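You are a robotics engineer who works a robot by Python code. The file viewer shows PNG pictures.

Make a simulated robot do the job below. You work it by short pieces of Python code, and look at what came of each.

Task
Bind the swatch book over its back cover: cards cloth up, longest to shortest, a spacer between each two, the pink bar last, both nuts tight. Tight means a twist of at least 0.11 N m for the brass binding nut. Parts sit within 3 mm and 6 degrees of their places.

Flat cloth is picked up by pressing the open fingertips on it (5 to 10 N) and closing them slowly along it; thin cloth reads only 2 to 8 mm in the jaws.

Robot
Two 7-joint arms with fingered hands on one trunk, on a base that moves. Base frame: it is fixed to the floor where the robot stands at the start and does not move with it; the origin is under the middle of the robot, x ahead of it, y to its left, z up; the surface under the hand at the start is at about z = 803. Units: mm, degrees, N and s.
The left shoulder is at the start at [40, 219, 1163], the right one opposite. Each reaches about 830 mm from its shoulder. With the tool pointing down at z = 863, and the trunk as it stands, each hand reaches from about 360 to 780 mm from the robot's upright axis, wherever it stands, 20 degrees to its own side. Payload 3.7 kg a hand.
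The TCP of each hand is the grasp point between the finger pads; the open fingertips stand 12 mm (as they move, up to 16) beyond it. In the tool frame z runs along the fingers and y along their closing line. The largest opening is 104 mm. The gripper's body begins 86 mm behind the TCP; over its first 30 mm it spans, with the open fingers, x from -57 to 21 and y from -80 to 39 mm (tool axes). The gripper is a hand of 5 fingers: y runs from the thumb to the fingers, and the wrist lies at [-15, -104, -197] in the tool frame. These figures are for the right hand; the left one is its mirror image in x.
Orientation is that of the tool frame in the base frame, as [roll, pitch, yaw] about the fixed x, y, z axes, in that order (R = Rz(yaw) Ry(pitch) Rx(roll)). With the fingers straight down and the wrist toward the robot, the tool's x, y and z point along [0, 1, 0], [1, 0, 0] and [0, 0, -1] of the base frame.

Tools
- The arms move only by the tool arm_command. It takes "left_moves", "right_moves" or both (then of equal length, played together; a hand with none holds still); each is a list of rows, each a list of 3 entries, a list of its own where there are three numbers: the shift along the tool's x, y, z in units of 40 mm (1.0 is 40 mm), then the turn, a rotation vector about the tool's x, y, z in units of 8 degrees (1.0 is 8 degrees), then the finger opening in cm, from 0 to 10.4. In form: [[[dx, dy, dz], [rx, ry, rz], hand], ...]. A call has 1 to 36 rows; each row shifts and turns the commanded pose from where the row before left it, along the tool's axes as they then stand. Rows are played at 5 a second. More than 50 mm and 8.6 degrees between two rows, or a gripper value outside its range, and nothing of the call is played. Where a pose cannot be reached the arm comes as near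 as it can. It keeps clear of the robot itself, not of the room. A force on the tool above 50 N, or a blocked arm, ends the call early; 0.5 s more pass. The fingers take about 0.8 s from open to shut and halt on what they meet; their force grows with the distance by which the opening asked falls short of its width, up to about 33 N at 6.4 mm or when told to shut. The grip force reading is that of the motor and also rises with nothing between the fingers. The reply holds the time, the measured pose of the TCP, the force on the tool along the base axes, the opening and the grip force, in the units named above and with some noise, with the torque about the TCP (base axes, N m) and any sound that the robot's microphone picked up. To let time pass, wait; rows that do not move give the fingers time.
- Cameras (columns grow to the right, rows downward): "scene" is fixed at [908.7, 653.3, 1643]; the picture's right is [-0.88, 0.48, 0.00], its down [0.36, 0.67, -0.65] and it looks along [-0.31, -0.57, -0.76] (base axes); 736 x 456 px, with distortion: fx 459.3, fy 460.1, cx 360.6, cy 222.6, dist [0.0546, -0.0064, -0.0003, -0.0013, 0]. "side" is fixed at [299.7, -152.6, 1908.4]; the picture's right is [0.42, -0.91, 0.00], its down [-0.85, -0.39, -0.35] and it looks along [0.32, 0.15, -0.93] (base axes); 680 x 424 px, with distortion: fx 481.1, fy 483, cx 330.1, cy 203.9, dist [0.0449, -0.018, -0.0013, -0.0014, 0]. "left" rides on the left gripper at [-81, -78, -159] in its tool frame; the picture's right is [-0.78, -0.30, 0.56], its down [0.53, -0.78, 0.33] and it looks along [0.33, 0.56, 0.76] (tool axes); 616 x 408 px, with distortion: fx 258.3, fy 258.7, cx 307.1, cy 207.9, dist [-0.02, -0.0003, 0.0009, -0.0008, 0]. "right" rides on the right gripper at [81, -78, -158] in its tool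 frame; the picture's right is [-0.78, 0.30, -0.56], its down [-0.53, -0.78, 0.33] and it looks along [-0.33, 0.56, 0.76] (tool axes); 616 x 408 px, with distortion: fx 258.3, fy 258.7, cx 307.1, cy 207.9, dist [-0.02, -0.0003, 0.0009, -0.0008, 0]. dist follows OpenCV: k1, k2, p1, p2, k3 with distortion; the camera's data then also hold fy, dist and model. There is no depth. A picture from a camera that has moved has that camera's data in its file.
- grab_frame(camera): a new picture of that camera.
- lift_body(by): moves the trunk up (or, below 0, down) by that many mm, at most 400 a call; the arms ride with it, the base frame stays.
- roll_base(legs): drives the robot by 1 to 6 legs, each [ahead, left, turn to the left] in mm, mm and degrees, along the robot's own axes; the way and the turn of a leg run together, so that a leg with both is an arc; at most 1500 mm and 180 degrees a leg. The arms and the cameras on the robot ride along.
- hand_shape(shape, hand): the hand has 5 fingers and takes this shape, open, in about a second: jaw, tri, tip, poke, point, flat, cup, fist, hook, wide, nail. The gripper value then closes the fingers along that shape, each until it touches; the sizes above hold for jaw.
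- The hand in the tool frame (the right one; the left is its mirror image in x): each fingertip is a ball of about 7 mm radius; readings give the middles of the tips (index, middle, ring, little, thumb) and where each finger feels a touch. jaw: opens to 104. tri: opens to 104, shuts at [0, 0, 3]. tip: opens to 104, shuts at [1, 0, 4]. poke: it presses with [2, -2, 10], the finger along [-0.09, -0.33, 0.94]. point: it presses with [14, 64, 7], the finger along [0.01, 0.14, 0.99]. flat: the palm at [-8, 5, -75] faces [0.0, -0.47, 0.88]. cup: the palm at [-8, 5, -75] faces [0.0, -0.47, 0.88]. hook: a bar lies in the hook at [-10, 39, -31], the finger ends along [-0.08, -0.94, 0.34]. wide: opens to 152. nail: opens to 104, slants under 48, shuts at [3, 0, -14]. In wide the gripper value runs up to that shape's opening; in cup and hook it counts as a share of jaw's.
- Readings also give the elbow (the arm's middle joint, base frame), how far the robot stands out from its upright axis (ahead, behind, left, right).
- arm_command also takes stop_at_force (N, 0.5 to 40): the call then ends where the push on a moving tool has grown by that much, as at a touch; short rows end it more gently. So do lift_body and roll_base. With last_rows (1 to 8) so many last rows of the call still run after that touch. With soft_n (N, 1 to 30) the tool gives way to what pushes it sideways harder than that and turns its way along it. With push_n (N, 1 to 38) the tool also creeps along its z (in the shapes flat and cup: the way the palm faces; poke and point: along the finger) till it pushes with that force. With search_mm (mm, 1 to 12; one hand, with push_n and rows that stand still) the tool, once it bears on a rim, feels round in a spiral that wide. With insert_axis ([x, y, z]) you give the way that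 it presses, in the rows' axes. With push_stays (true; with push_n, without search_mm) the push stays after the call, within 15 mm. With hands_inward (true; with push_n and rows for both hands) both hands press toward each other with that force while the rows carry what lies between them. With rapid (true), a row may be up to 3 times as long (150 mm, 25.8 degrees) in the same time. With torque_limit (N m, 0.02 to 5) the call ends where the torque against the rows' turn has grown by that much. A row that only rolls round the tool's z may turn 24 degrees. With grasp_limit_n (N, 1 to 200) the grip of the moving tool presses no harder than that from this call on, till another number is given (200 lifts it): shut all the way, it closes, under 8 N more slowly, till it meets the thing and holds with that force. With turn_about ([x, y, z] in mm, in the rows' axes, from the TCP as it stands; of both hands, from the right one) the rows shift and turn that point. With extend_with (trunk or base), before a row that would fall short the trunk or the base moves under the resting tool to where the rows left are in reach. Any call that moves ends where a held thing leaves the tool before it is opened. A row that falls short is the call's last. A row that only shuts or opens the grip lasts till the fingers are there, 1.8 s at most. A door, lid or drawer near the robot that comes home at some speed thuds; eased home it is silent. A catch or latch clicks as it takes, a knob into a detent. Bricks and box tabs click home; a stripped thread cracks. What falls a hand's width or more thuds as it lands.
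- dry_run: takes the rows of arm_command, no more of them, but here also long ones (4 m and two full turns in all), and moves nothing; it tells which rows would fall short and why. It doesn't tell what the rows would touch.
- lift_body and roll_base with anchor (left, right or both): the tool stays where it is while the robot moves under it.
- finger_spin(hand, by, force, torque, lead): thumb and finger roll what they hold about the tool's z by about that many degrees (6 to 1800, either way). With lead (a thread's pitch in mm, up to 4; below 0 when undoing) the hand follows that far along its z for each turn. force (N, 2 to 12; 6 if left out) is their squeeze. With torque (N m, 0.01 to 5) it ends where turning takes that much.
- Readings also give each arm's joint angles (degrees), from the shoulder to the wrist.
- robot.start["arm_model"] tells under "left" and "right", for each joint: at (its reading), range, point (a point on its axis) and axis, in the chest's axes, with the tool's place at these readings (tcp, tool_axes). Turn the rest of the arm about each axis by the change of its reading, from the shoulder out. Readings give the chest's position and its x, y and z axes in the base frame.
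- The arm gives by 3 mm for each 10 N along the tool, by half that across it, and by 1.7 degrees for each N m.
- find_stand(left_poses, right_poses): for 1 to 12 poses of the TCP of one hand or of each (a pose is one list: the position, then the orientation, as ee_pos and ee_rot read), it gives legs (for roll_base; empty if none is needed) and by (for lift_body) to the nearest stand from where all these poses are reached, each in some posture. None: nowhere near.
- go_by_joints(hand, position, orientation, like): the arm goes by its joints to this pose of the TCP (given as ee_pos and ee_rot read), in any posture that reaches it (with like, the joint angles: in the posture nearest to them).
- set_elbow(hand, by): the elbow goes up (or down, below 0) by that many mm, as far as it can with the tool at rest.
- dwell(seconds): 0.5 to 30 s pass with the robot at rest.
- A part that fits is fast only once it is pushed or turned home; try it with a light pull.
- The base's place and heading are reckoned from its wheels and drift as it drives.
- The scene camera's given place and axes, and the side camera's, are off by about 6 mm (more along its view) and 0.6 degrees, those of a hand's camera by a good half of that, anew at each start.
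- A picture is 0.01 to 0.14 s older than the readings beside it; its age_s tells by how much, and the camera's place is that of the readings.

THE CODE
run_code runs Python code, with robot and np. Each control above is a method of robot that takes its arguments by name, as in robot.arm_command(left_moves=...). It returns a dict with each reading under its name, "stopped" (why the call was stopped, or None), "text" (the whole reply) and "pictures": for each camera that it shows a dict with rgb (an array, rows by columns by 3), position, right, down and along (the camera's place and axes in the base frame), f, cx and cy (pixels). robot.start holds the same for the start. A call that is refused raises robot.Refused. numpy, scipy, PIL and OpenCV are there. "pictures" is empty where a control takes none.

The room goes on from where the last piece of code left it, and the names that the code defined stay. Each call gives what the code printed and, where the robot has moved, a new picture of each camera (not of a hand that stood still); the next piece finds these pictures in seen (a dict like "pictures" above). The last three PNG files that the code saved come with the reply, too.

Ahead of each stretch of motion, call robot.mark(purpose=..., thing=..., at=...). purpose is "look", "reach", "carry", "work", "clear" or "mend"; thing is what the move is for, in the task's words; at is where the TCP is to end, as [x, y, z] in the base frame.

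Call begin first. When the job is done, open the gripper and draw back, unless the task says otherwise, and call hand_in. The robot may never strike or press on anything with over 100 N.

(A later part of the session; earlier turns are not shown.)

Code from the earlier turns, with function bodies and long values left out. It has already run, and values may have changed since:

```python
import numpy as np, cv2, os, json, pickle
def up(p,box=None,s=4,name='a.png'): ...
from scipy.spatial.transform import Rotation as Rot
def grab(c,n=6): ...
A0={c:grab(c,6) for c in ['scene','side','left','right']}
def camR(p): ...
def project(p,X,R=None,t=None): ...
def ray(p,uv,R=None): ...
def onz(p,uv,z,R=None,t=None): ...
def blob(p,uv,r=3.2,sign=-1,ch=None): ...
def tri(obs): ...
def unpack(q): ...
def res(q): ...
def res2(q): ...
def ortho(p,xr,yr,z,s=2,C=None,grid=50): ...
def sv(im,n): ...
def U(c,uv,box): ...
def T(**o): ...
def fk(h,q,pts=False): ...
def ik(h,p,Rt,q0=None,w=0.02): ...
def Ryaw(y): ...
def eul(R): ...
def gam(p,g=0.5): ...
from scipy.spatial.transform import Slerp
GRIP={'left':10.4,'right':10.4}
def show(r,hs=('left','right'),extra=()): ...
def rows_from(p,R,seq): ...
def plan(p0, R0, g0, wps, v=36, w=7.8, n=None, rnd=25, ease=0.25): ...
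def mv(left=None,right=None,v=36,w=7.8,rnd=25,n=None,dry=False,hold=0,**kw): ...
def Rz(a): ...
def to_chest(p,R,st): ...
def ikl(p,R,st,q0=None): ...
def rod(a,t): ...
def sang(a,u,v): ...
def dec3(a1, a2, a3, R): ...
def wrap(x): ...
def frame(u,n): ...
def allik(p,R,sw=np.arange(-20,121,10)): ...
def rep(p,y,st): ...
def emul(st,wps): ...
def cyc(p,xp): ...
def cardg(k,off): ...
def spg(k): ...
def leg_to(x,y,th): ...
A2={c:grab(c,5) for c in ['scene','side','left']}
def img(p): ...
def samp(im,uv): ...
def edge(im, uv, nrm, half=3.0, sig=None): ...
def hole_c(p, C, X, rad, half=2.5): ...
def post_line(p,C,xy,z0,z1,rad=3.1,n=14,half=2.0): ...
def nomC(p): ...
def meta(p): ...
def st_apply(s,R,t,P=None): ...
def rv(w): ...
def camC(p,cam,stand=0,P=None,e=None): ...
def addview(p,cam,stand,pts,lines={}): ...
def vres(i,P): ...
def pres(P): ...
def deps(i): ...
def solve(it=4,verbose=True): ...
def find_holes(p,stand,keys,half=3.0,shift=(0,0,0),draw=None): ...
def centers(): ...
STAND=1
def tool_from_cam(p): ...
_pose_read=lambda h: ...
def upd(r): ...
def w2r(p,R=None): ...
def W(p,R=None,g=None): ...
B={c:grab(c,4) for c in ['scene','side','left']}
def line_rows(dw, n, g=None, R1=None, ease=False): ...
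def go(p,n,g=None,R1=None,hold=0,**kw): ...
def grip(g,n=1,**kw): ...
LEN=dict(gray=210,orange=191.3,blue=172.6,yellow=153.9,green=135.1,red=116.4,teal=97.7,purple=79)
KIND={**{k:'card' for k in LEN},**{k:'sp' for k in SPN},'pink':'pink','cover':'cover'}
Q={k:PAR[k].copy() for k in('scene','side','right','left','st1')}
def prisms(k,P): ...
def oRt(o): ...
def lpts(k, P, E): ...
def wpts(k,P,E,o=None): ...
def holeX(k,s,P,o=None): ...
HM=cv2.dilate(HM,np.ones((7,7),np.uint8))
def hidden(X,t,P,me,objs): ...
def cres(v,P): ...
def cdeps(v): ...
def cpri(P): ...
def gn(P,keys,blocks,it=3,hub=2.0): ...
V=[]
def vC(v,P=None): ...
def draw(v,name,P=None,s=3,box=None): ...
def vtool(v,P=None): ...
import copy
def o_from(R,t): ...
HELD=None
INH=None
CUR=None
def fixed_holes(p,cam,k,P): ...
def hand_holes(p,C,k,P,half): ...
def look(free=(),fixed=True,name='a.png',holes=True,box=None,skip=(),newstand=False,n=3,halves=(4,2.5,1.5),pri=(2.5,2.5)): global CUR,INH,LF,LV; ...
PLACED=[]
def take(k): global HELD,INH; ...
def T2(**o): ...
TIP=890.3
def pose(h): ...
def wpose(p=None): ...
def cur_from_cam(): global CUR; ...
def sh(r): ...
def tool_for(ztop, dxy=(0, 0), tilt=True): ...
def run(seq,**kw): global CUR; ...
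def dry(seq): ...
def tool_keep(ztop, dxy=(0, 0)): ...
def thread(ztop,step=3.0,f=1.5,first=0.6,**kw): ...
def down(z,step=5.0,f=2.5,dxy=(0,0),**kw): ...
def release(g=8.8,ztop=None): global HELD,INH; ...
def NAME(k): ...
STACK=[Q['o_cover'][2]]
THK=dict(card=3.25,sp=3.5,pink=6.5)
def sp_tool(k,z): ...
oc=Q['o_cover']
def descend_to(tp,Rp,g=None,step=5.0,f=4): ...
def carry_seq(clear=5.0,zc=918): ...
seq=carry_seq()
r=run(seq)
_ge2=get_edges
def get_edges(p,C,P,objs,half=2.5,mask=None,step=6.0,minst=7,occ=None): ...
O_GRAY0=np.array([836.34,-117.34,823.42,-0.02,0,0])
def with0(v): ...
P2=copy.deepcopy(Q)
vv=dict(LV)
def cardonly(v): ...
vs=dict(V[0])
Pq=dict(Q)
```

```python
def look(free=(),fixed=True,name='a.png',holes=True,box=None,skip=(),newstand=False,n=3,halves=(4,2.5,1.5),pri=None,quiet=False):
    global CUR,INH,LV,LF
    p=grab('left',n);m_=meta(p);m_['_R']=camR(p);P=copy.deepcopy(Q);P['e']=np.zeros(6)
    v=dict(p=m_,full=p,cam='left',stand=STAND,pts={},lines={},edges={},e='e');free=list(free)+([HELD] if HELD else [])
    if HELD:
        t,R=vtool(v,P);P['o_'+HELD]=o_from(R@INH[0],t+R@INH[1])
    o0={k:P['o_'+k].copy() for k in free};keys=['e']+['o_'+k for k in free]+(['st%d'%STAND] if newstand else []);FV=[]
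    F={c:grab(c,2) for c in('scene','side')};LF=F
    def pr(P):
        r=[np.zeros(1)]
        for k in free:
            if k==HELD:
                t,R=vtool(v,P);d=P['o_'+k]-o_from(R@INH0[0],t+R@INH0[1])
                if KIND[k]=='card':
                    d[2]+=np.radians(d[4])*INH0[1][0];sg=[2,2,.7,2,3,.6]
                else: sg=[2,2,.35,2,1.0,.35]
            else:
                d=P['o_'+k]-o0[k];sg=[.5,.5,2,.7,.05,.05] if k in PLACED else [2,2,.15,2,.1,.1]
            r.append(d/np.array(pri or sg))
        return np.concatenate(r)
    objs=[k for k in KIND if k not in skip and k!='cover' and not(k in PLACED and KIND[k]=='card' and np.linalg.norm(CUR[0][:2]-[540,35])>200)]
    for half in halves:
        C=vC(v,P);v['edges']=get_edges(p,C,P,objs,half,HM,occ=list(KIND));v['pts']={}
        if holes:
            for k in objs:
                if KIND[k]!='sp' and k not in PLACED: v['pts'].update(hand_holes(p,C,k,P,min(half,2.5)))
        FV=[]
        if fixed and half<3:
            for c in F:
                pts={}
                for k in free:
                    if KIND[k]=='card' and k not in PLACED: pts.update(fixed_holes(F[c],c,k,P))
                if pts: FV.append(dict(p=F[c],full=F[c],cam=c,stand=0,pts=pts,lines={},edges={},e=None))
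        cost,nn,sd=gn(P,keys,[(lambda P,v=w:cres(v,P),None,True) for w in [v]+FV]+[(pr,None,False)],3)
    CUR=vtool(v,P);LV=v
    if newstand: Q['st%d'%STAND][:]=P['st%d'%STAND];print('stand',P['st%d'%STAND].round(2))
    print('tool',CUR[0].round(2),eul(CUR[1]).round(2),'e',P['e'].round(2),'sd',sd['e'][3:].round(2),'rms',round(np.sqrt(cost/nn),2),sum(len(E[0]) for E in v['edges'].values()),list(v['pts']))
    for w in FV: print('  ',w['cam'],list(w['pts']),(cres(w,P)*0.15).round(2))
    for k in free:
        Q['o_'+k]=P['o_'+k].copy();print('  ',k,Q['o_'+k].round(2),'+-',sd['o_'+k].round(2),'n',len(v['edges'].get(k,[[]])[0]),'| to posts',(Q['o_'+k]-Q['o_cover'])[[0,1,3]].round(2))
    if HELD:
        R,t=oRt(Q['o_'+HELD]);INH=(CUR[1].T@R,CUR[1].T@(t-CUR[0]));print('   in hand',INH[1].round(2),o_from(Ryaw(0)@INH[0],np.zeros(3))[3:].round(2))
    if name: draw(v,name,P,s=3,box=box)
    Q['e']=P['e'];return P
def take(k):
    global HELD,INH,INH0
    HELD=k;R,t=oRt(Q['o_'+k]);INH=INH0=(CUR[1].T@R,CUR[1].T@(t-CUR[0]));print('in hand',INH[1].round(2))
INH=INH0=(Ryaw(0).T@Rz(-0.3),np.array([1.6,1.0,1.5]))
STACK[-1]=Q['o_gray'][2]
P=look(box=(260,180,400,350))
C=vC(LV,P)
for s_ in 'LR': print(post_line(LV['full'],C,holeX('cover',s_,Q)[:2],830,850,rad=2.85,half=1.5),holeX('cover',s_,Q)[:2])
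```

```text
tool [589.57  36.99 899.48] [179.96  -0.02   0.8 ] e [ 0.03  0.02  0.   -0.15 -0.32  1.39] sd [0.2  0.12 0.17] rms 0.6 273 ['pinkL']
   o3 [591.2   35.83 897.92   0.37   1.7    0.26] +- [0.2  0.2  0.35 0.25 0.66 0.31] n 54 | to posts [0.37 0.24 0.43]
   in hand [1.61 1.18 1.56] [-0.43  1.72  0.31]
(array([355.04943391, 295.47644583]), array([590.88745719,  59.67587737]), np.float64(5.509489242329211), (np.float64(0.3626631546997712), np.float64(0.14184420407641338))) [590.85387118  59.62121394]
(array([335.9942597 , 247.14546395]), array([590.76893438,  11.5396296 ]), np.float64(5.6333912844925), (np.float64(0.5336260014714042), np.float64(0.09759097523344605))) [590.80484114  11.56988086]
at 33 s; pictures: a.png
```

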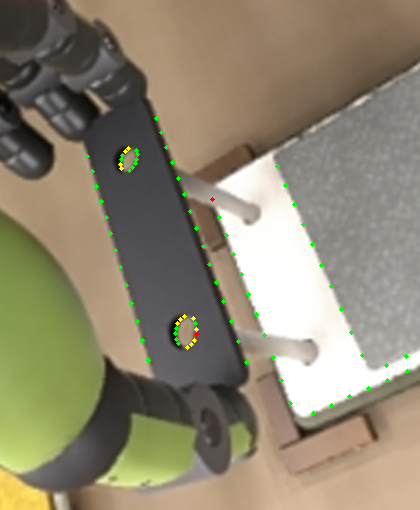

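```python
def thread_all(extra=1.0,f=2.0,zend=None):
    z0=Q['o_'+HELD][2];g=GRIP['left'];ze=(STACK[-1]+THK[KIND[HELD]]-extra) if zend is None else zend;z1=TIP-4
    zs=np.r_[z0-0.8,np.linspace(z0-0.8,z1,int(np.ceil((z0-0.8-z1)/3.5))+1)[1:]]
    if ze<z1: zs=np.r_[zs,np.linspace(z1,ze,int(np.ceil((z1-ze)/5))+1)[1:]]
    return run([(*tool_keep(z),g) for z in zs],stop_at_force=f)
r=thread_all()
P=look(box=(160,110,520,408))
up(LF['scene'],(310,160,450,260),10,'b.png')
```

```text
t 35.0 stopped: stopped in row 8 (left hand): the force on the tool changed by as much as was asked; the commanded pose now lies on the row's line, as far along as the tool got | read [589.2, 38.8, 884.1] [-180.0, 0.2, 0.3] F [0.3, -0.7, 0.4] T [0.01, 0.0, 0.0] w 75.4 gf 9.2 q [30.8, 85.9, -31.1, 105.5, 105.6, -58.2, -32.8]
   {'left_fingertips': [[-6.0, 45.4, 3.6], [11.6, 46.5, 3.9], [27.9, 40.7, -0.5], [41.5, 41.6, -11.6], [-0.9, -44.3, 2.9]], 'left_touch': [[-6.4, 40.6, 3.7], [9.0, 40.8, 4.4], None, None, [-0.7, -39.3, 2.9]], 'stopped in row 8 (left hand)': "the force on the tool changed by as much as was asked; the commanded pose now lies on the row's line, as far along as the tool got"}
tool [588.8   37.18 884.24] [179.97   0.06   0.27] e [-0.18 -0.02  0.08 -0.18  0.49 -0.1 ] sd [0.21 0.11 0.17] rms 0.65 260 ['pinkL']
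   o3 [590.05  35.55 882.75   0.1   -0.82   0.32] +- [0.2  0.21 0.34 0.26 0.75 0.32] n 47 | to posts [-0.78 -0.04  0.16]
   in hand [1.25 1.63 1.5 ] [-0.17 -0.88  0.35]
at 35 s; pictures: scene, left, side, a.png, b.png
```

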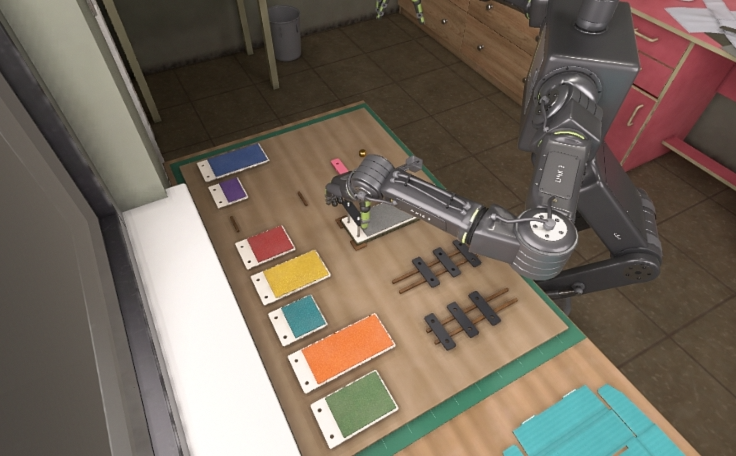

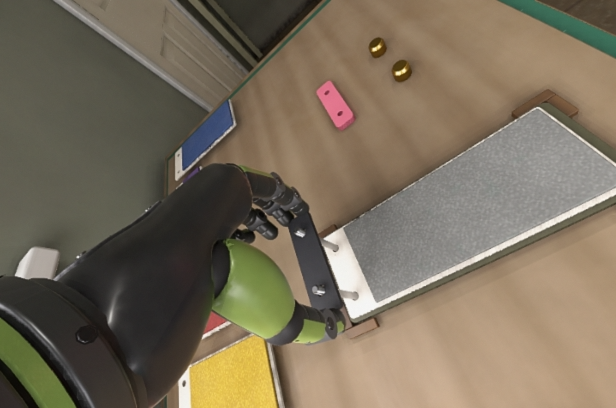

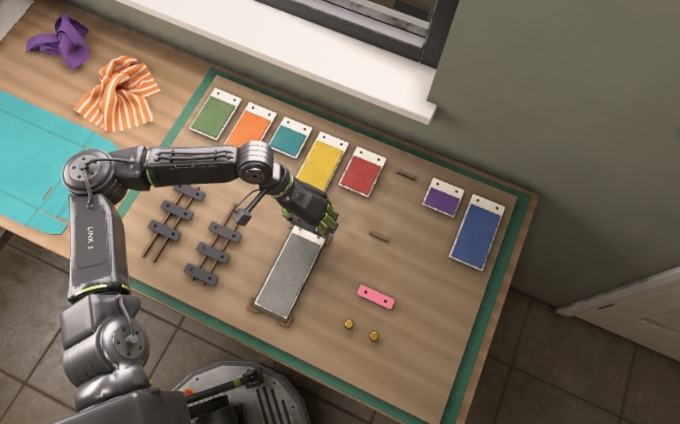

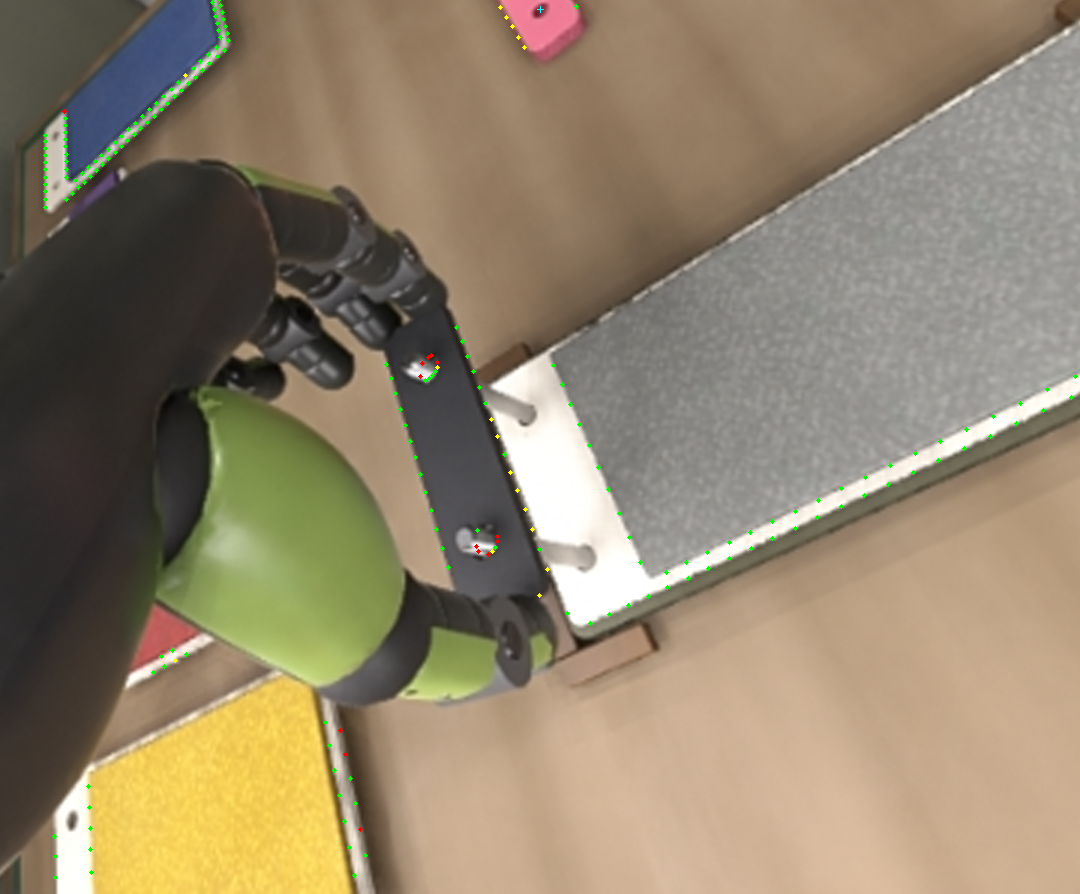

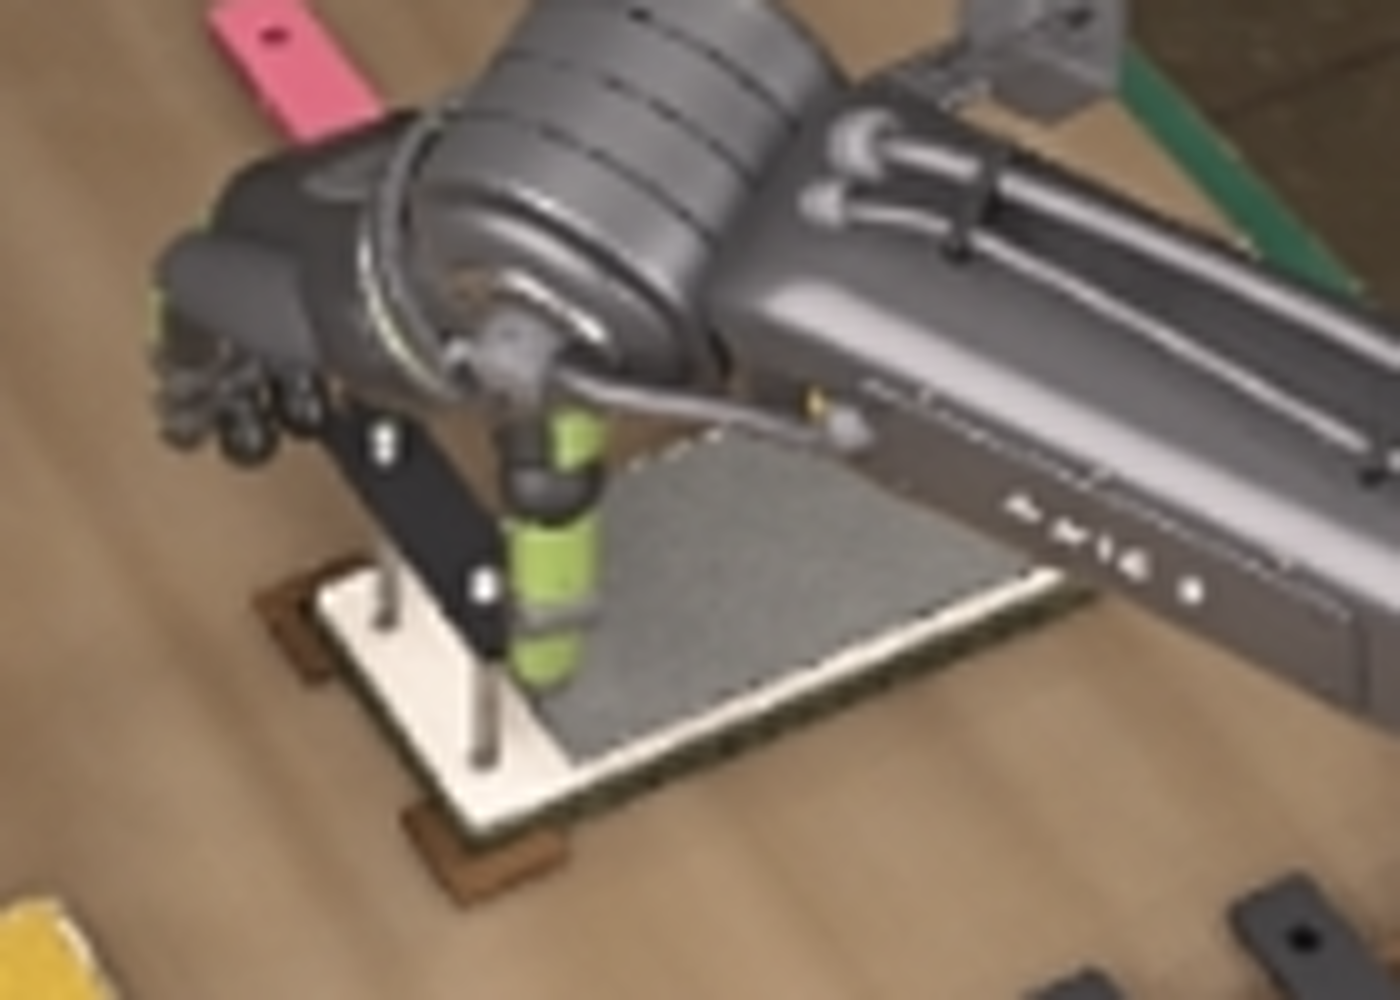

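```python
_ge3=get_edges
def get_edges(p,C,P,objs,half=2.5,mask=None,step=6.0,minst=7,occ=None):
    out=_ge3(p,C,P,objs,half,mask,step,minst,occ)
    if HELD in out and KIND[HELD]=='sp' and P['o_'+HELD][2]<TIP+2 and np.linalg.norm(P['o_'+HELD][:2]-P['o_cover'][:2])<10:
        E=out[HELD][0];g=(np.abs(E[:,2])>.999)|(E[:,1]<.001)|(E[:,1]>.999);out[HELD]=tuple(x[g] for x in out[HELD])
    return out
def slide(ze,f=4.0,step=5.0):
    z0=Q['o_'+HELD][2];g=GRIP['left'];zs=np.r_[z0-2,np.linspace(z0-2,ze,int(np.ceil((z0-2-ze)/step))+1)[1:]]
    return run([(*tool_keep(z),g) for z in zs],stop_at_force=f)
r=slide(STACK[-1]+3.4-0.5)
P=look(box=(160,110,520,408))
up(LF['scene'],(310,160,450,260),10,'b.png')
```

```text
t 37.9 stopped: None | read [588.9, 38.8, 829.7] [179.9, 0.1, 0.3] F [0.6, -0.2, 0.9] T [-0.05, -0.01, -0.03] w 77.9 gf 10.1 q [25.6, 83.9, -34.4, 103.8, 103.6, -51.0, -36.3]
   {'left_fingertips': [[-4.6, 44.7, 4.0], [11.5, 45.3, 3.7], [27.9, 40.7, -0.5], [41.5, 41.6, -11.6], [0.4, -45.0, 4.2]], 'left_touch': [[-5.4, 41.4, 4.0], [8.7, 41.7, 6.3], None, None, [-1.1, -38.9, 4.3]]}
tool [589.32  36.5  829.88] [179.88   0.08   0.26] e [ 0.02  0.03 -0.05 -1.21  0.19  0.63] sd [0.18 0.07 0.19] rms 0.49 244 ['pinkL', 'pinkR']
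   o3 [590.66  35.51 828.38  -0.26   0.02  -0.13] +- [0.22 2.   0.37 0.29 0.78 0.35] n 23 | to posts [-0.17 -0.09 -0.2 ]
   in hand [1.34 1.   1.5 ] [-0.52 -0.06 -0.01]
at 38 s; pictures: scene, left, side, a.png, b.png
```

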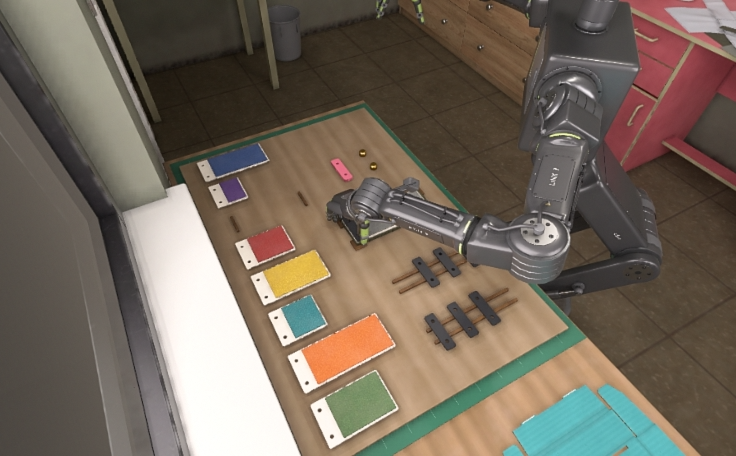

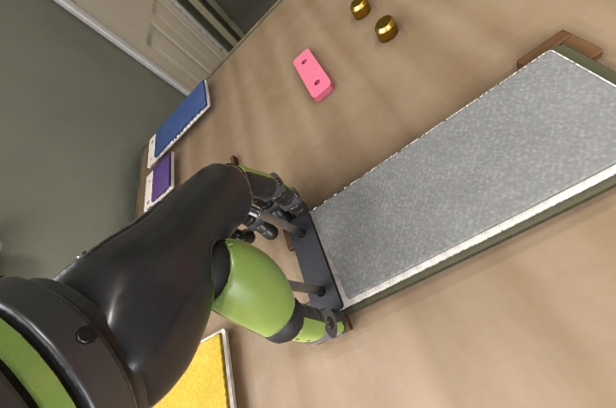

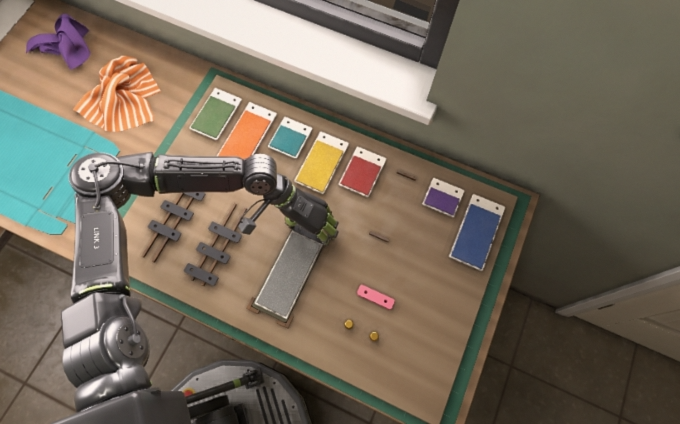

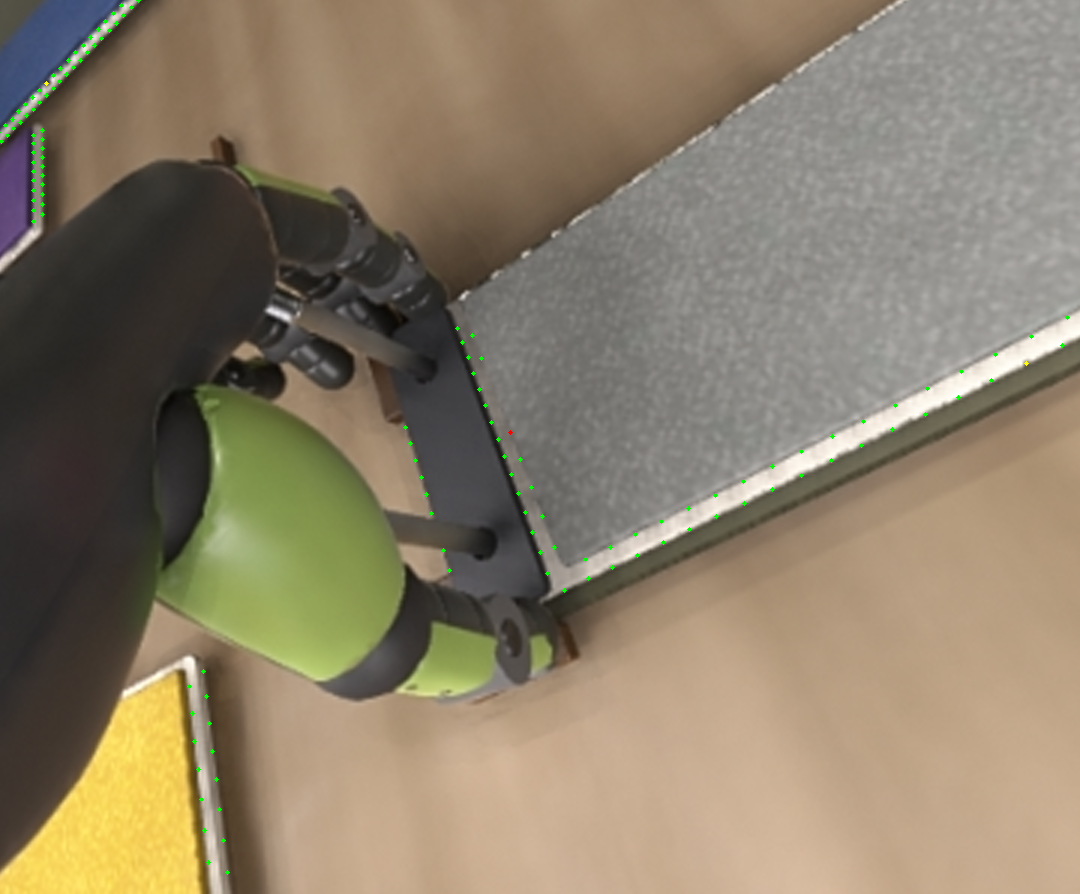

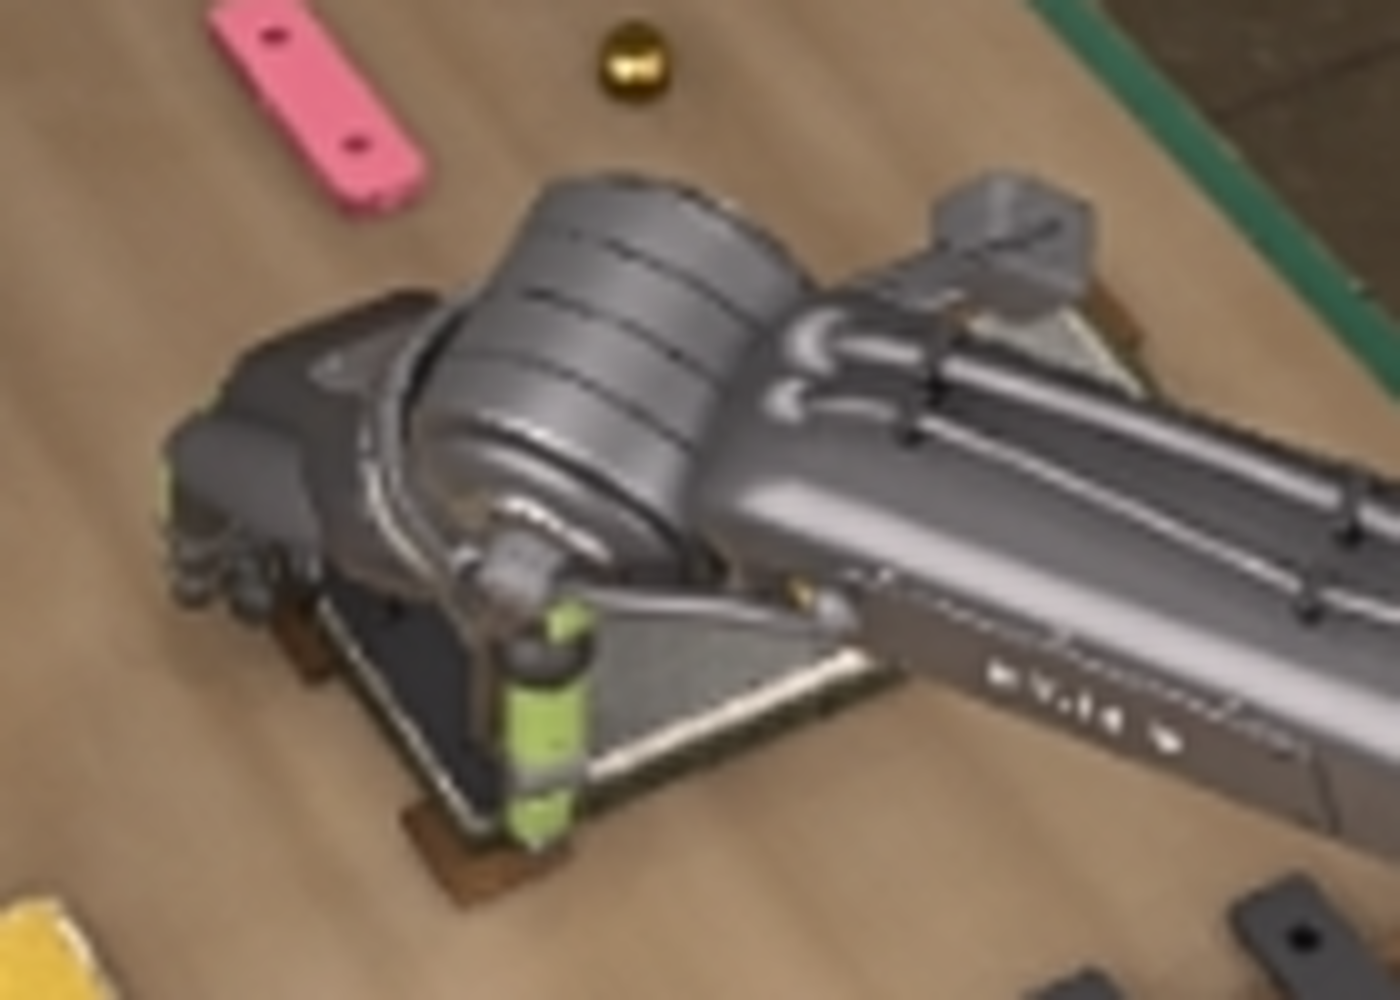

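```python
def post_clear(seq,g=None):
    # least distance of the fingers from the posts along the rows
    best=1e9;pts=[(CUR[0],CUR[1],seq[0][2])]+list(seq)
    for (a,Ra,ga),(b,Rb,gb) in zip(pts[:-1],pts[1:]):
        for u in np.linspace(0,1,8):
            t=a+(b-a)*u;h=(ga+(gb-ga)*u)*5+7
            F=[(x,y,z) for x,y,z0 in((-6,h,4),(11,h,4),(28,h,0),(43,h,-14),(0,-h,3)) for z in np.arange(z0,-66,-6)]
            X=np.array(F)@Ra.T+t
            for s_ in'LR':
                p=holeX('cover',s_,Q);d=np.hypot(np.linalg.norm(X[:,:2]-p[:2],axis=1),np.clip(X[:,2]-TIP,0,None))-3-8.5;best=min(best,d.min())
    return round(best,1)
def card_tool(k,z,off=3):
    o=Q['o_'+k];x0,x1=prisms(k,Q)[0][:2];return np.array([o[0]+(x0+x1)/2-1.5-off,o[1]-0.5,z]),Ryaw(o[3]*0.5)
def leave_seq(tp,Rp,g):
    t,R=CUR;d=tp[:2]-t[:2];u=d/np.linalg.norm(d);near=abs(t[0]-590)<70
    wp=[(t+[0,0,22],None,None)]
    if near and u[0]>0.2: wp+=[(np.r_[t[0]+45,t[1]+4*u[1],max(t[2]+40,890)],None,None)]
    elif near: wp+=[(np.r_[t[0]-20,t[1]+2,908],None,None)]
    else: wp+=[(np.r_[t[:2]+u*15,t[2]+45],None,None)]
    wp+=[(np.r_[tp[:2]-u*28,tp[2]+24],Rp,g),(tp,Rp,g)]
    return [(t+[0,0,7],R,8.9)]+plan(t+[0,0,7],R,8.9,wp,v=36,rnd=22)
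tp,Rp=card_tool('orange',846,8);print(tp)
seq=leave_seq(tp,Rp,8.55);seq=[(p,R,8.9 if i<3 else 8.55) for i,(p,R,g) in enumerate(seq)];print(post_clear(seq));dry(seq+descend_to(*card_tool('orange',824,8))[-1:])
release(8.9)
robot.mark(purpose='reach',thing='orange card',at=[float(x) for x in card_tool('orange',824,8)[0]])
r=run(seq)
P=look(free=['orange'])
up(LF['scene'],(310,160,450,260),10,'b.png')
```

```text
[742.95421275 290.74117752 846.        ]
14.4
every row is in reach
t 39.2 stopped: None | read [588.8, 39.2, 829.7] [-180.0, 0.1, 0.3] F [0.2, 0.5, 0.8] T [-0.04, -0.01, 0.01] w 89.4 gf 6.0 q [25.6, 83.9, -34.4, 103.8, 103.7, -51.0, -36.3]
   {'left_mean force': [-0.23, 0.41, 1.28], 'left_fingertips': [[-6.3, 48.0, 4.7], [10.7, 50.4, 4.5], [28.3, 51.0, -0.2], [43.5, 49.2, -16.5], [-0.4, -46.1, 5.5]], 'left_touch': [[-5.6, 43.1, 8.1], [7.3, 51.3, 12.6], None, None, [-0.3, -41.9, 9.3]]}
t 42.3 stopped: None | read [743.6, 292.5, 845.6] [-179.9, -0.1, -0.2] F [-0.6, 0.7, 0.2] T [-0.04, -0.01, -0.02] w 85.1 gf 0.1 q [39.3, 77.7, -27.4, 36.4, 111.2, -90.9, -92.1]
   {'left_fingertips': [[-5.2, 50.2, 4.5], [10.7, 50.4, 4.5], [28.3, 51.0, -0.2], [43.3, 50.4, -15.9], [-0.3, -51.5, 2.9]]}
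tool [744.36 290.43 845.07] [-179.91    0.22   -0.26] e [0.12 0.25 0.08 0.62 0.91 0.49] sd [0.16 0.07 0.1 ] rms 0.49 361 []
   scene ['orangeL', 'orangeR'] [ 0.04  0.11  0.13 -0.02]
   side ['orangeR'] [-0.11 -0.02]
   orange [836.34 291.53 823.38  -0.02  -0.    -0.01] +- [0.08 0.12 0.13 0.05 0.1  0.1 ] n 56 | to posts [245.51 255.93   0.04]
at 42 s; pictures: scene, left, side, a.png, b.png
```

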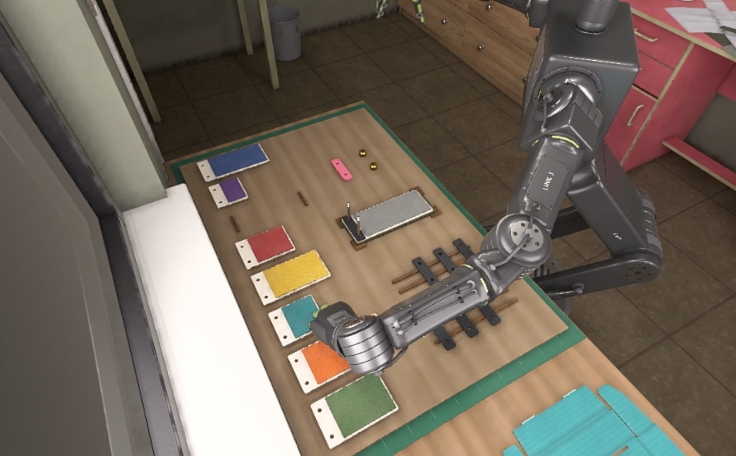

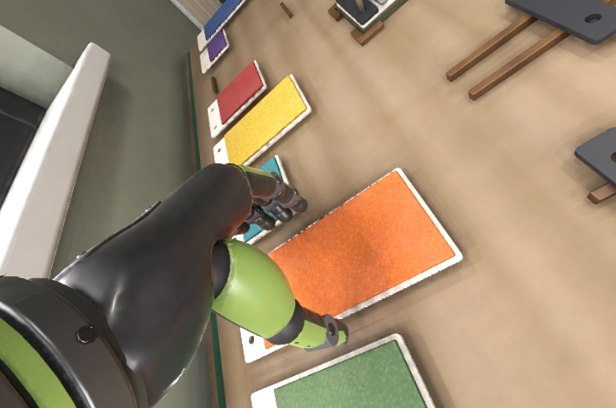

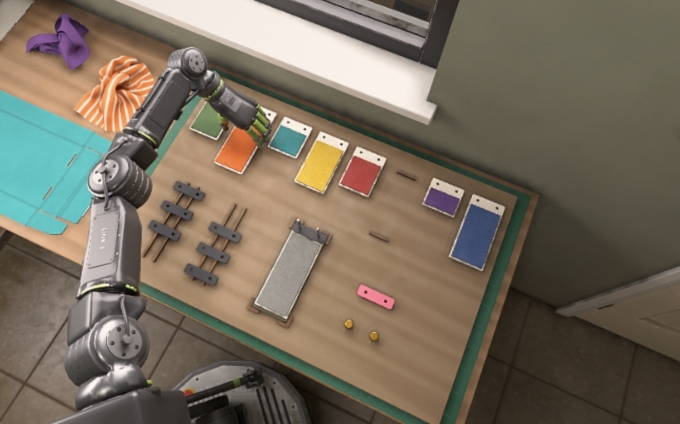

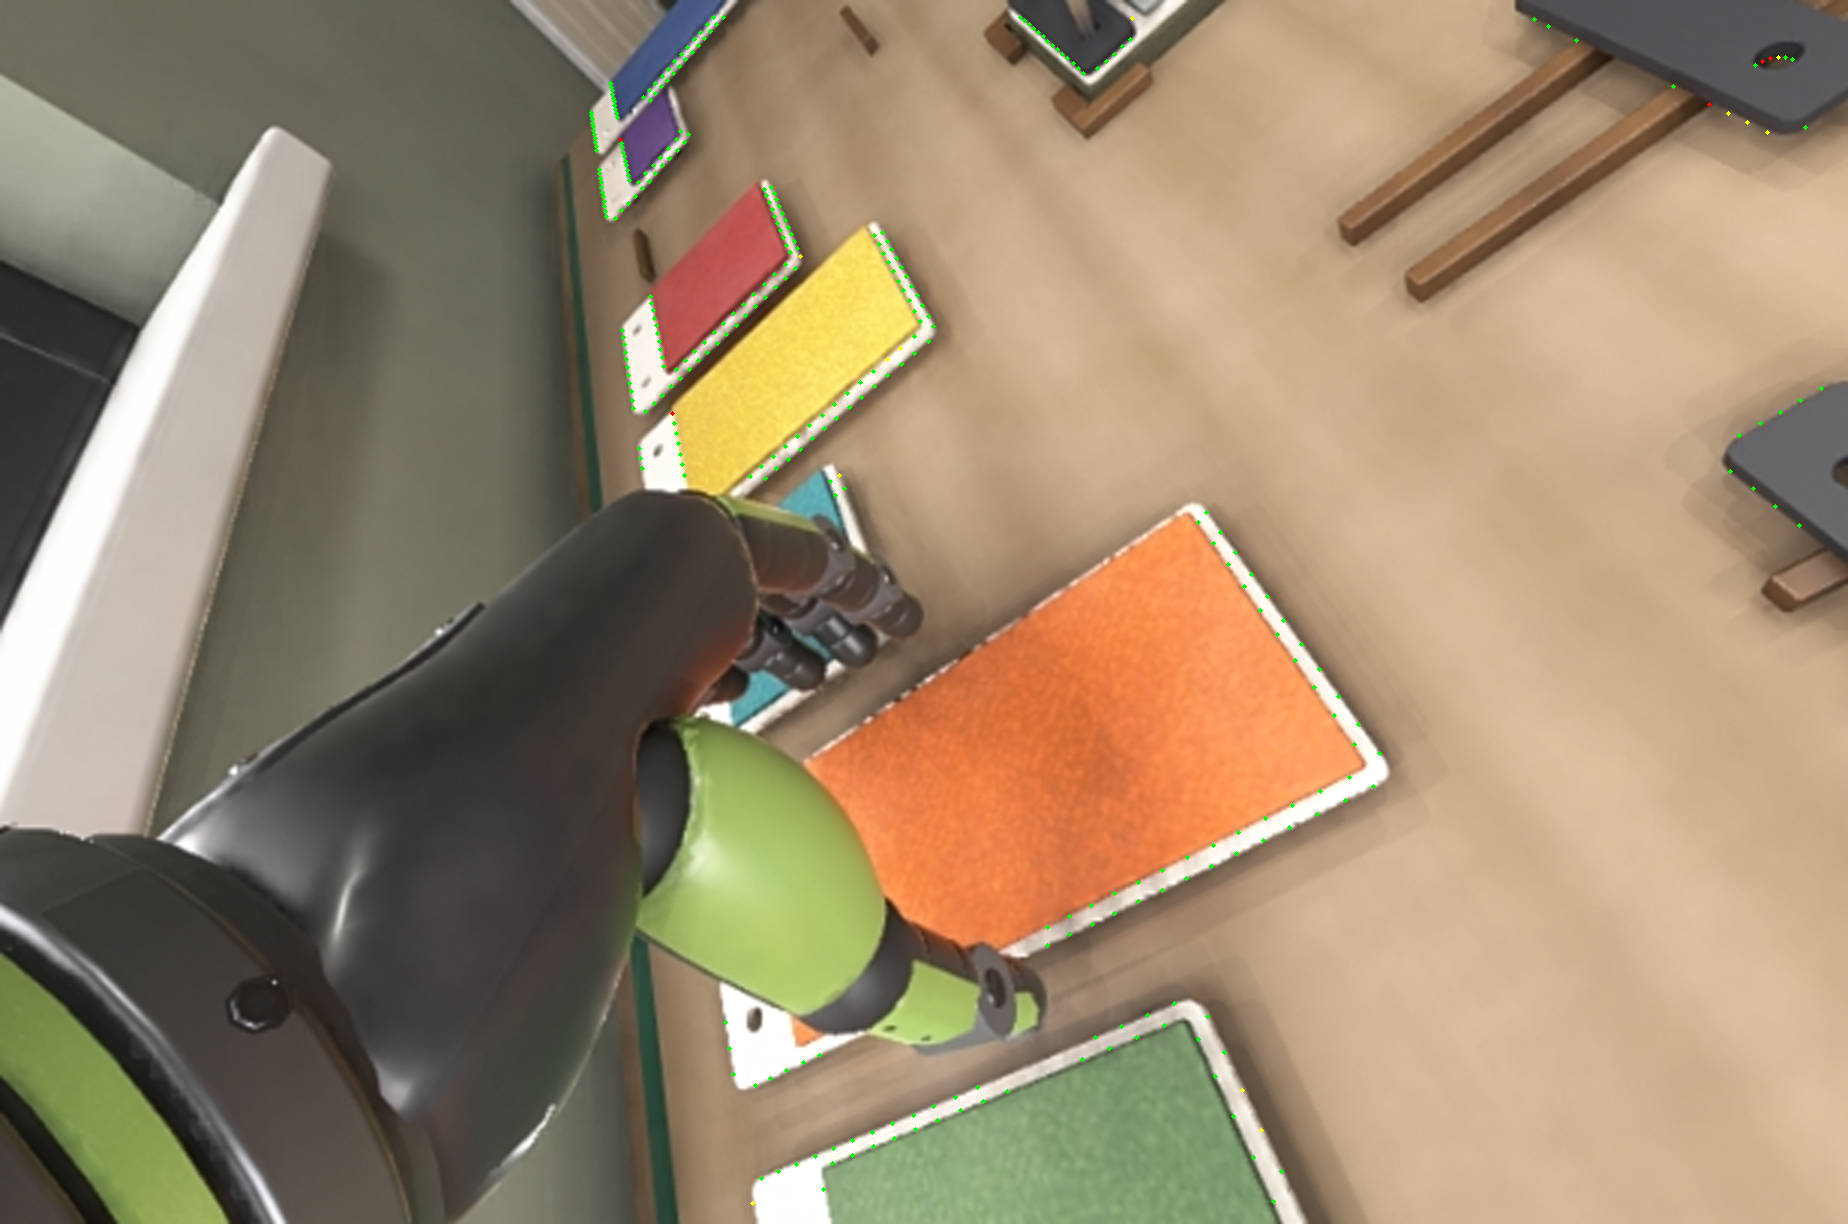

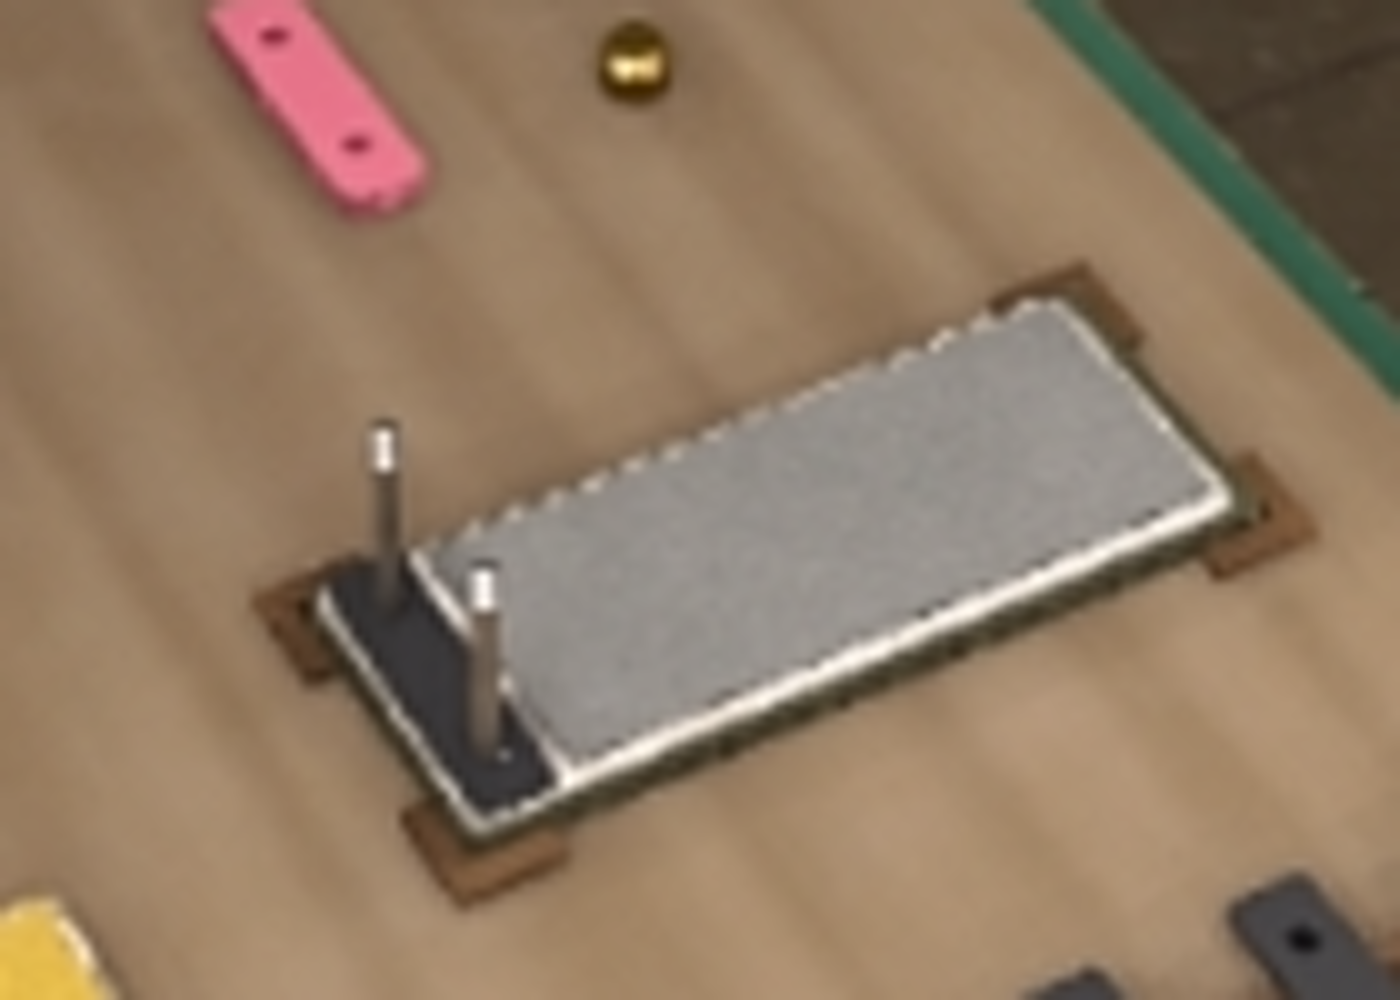

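```python
def tipblob(p,cam,s):
    C=camC(p,cam,0,Q);X=np.r_[OC0[s],884.5 if cam=='scene' else 888];u=project(p,X,*C)[0];g=img(p).min(2)
    x,y=np.round(u).astype(int);w=np.clip(g[y-4:y+5,x-3:x+4]-(175 if cam=='scene' else 170),0,None);ys,xs=np.mgrid[y-4:y+5,x-3:x+4]
    return np.array([(w*xs).sum(),(w*ys).sum()])/max(w.sum(),1e-9),w.sum()
OC0={s:holeX('cover',s,Q)[:2].copy() for s in 'LR'};OCOV0=Q['o_cover'].copy()
for nm,F in(('A0',A0),('A2',A2),('B',B),('now',LF)):
    print(nm,[(onz(F[c],tipblob(F[c],c,s)[0],884.5,*camC(F[c],c,0,Q))[0,:2].round(2).tolist(),int(tipblob(F[c],c,s)[1])) for c in('scene','side') for s in 'LR'])
def cover_shift(F,ref=A0):
    # shift of the cover's rim against the first pictures, from its dark edges
    out=[]
    for c in('scene','side'):
        a=ortho(ref[c],(370,630),(-25,95),819,4,camC(ref[c],c,0,Q),0);b=ortho(F[c],(370,630),(-25,95),819,4,camC(F[c],c,0,Q),0);out+=[a,b]
    return np.hstack(out)
sv(cover_shift(LF),'a.png')
for nm,F in(('A0',A0),('now',LF)):
    for c in('scene','side'):
        print(nm,c,[post_line(F[c],camC(F[c],c,0,Q),OC0[s],845,872,rad=2.85,half=1.2)[1].round(2) for s in 'LR'])
```

```text
A0 [([591.65, 61.7], 368), ([592.05, 12.8], 189), ([592.47, 61.94], 24), ([591.76, 12.8], 92)]
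A2 [([591.96, 61.41], 261), ([592.06, 12.82], 190), ([592.46, 61.87], 23), ([592.09, 12.66], 77)]
B [([591.67, 61.75], 365), ([592.14, 12.96], 169), ([811.04, 1038.96], 0), ([591.39, 12.46], 47)]
now [([593.26, 60.75], 274), ([592.11, 12.92], 156), ([592.12, 60.32], 88), ([592.11, 12.19], 26)]
A0 scene [array([590.66,  59.72]), array([590.72,  11.61])]
A0 side [array([591.  ,  59.43]), array([590.95,  11.32])]
now scene [array([591.42,  59.31]), array([591.  ,  11.47])]
now side [array([591.5 ,  58.74]), array([591.21,  10.86])]
at 42 s; pictures: a.png
```

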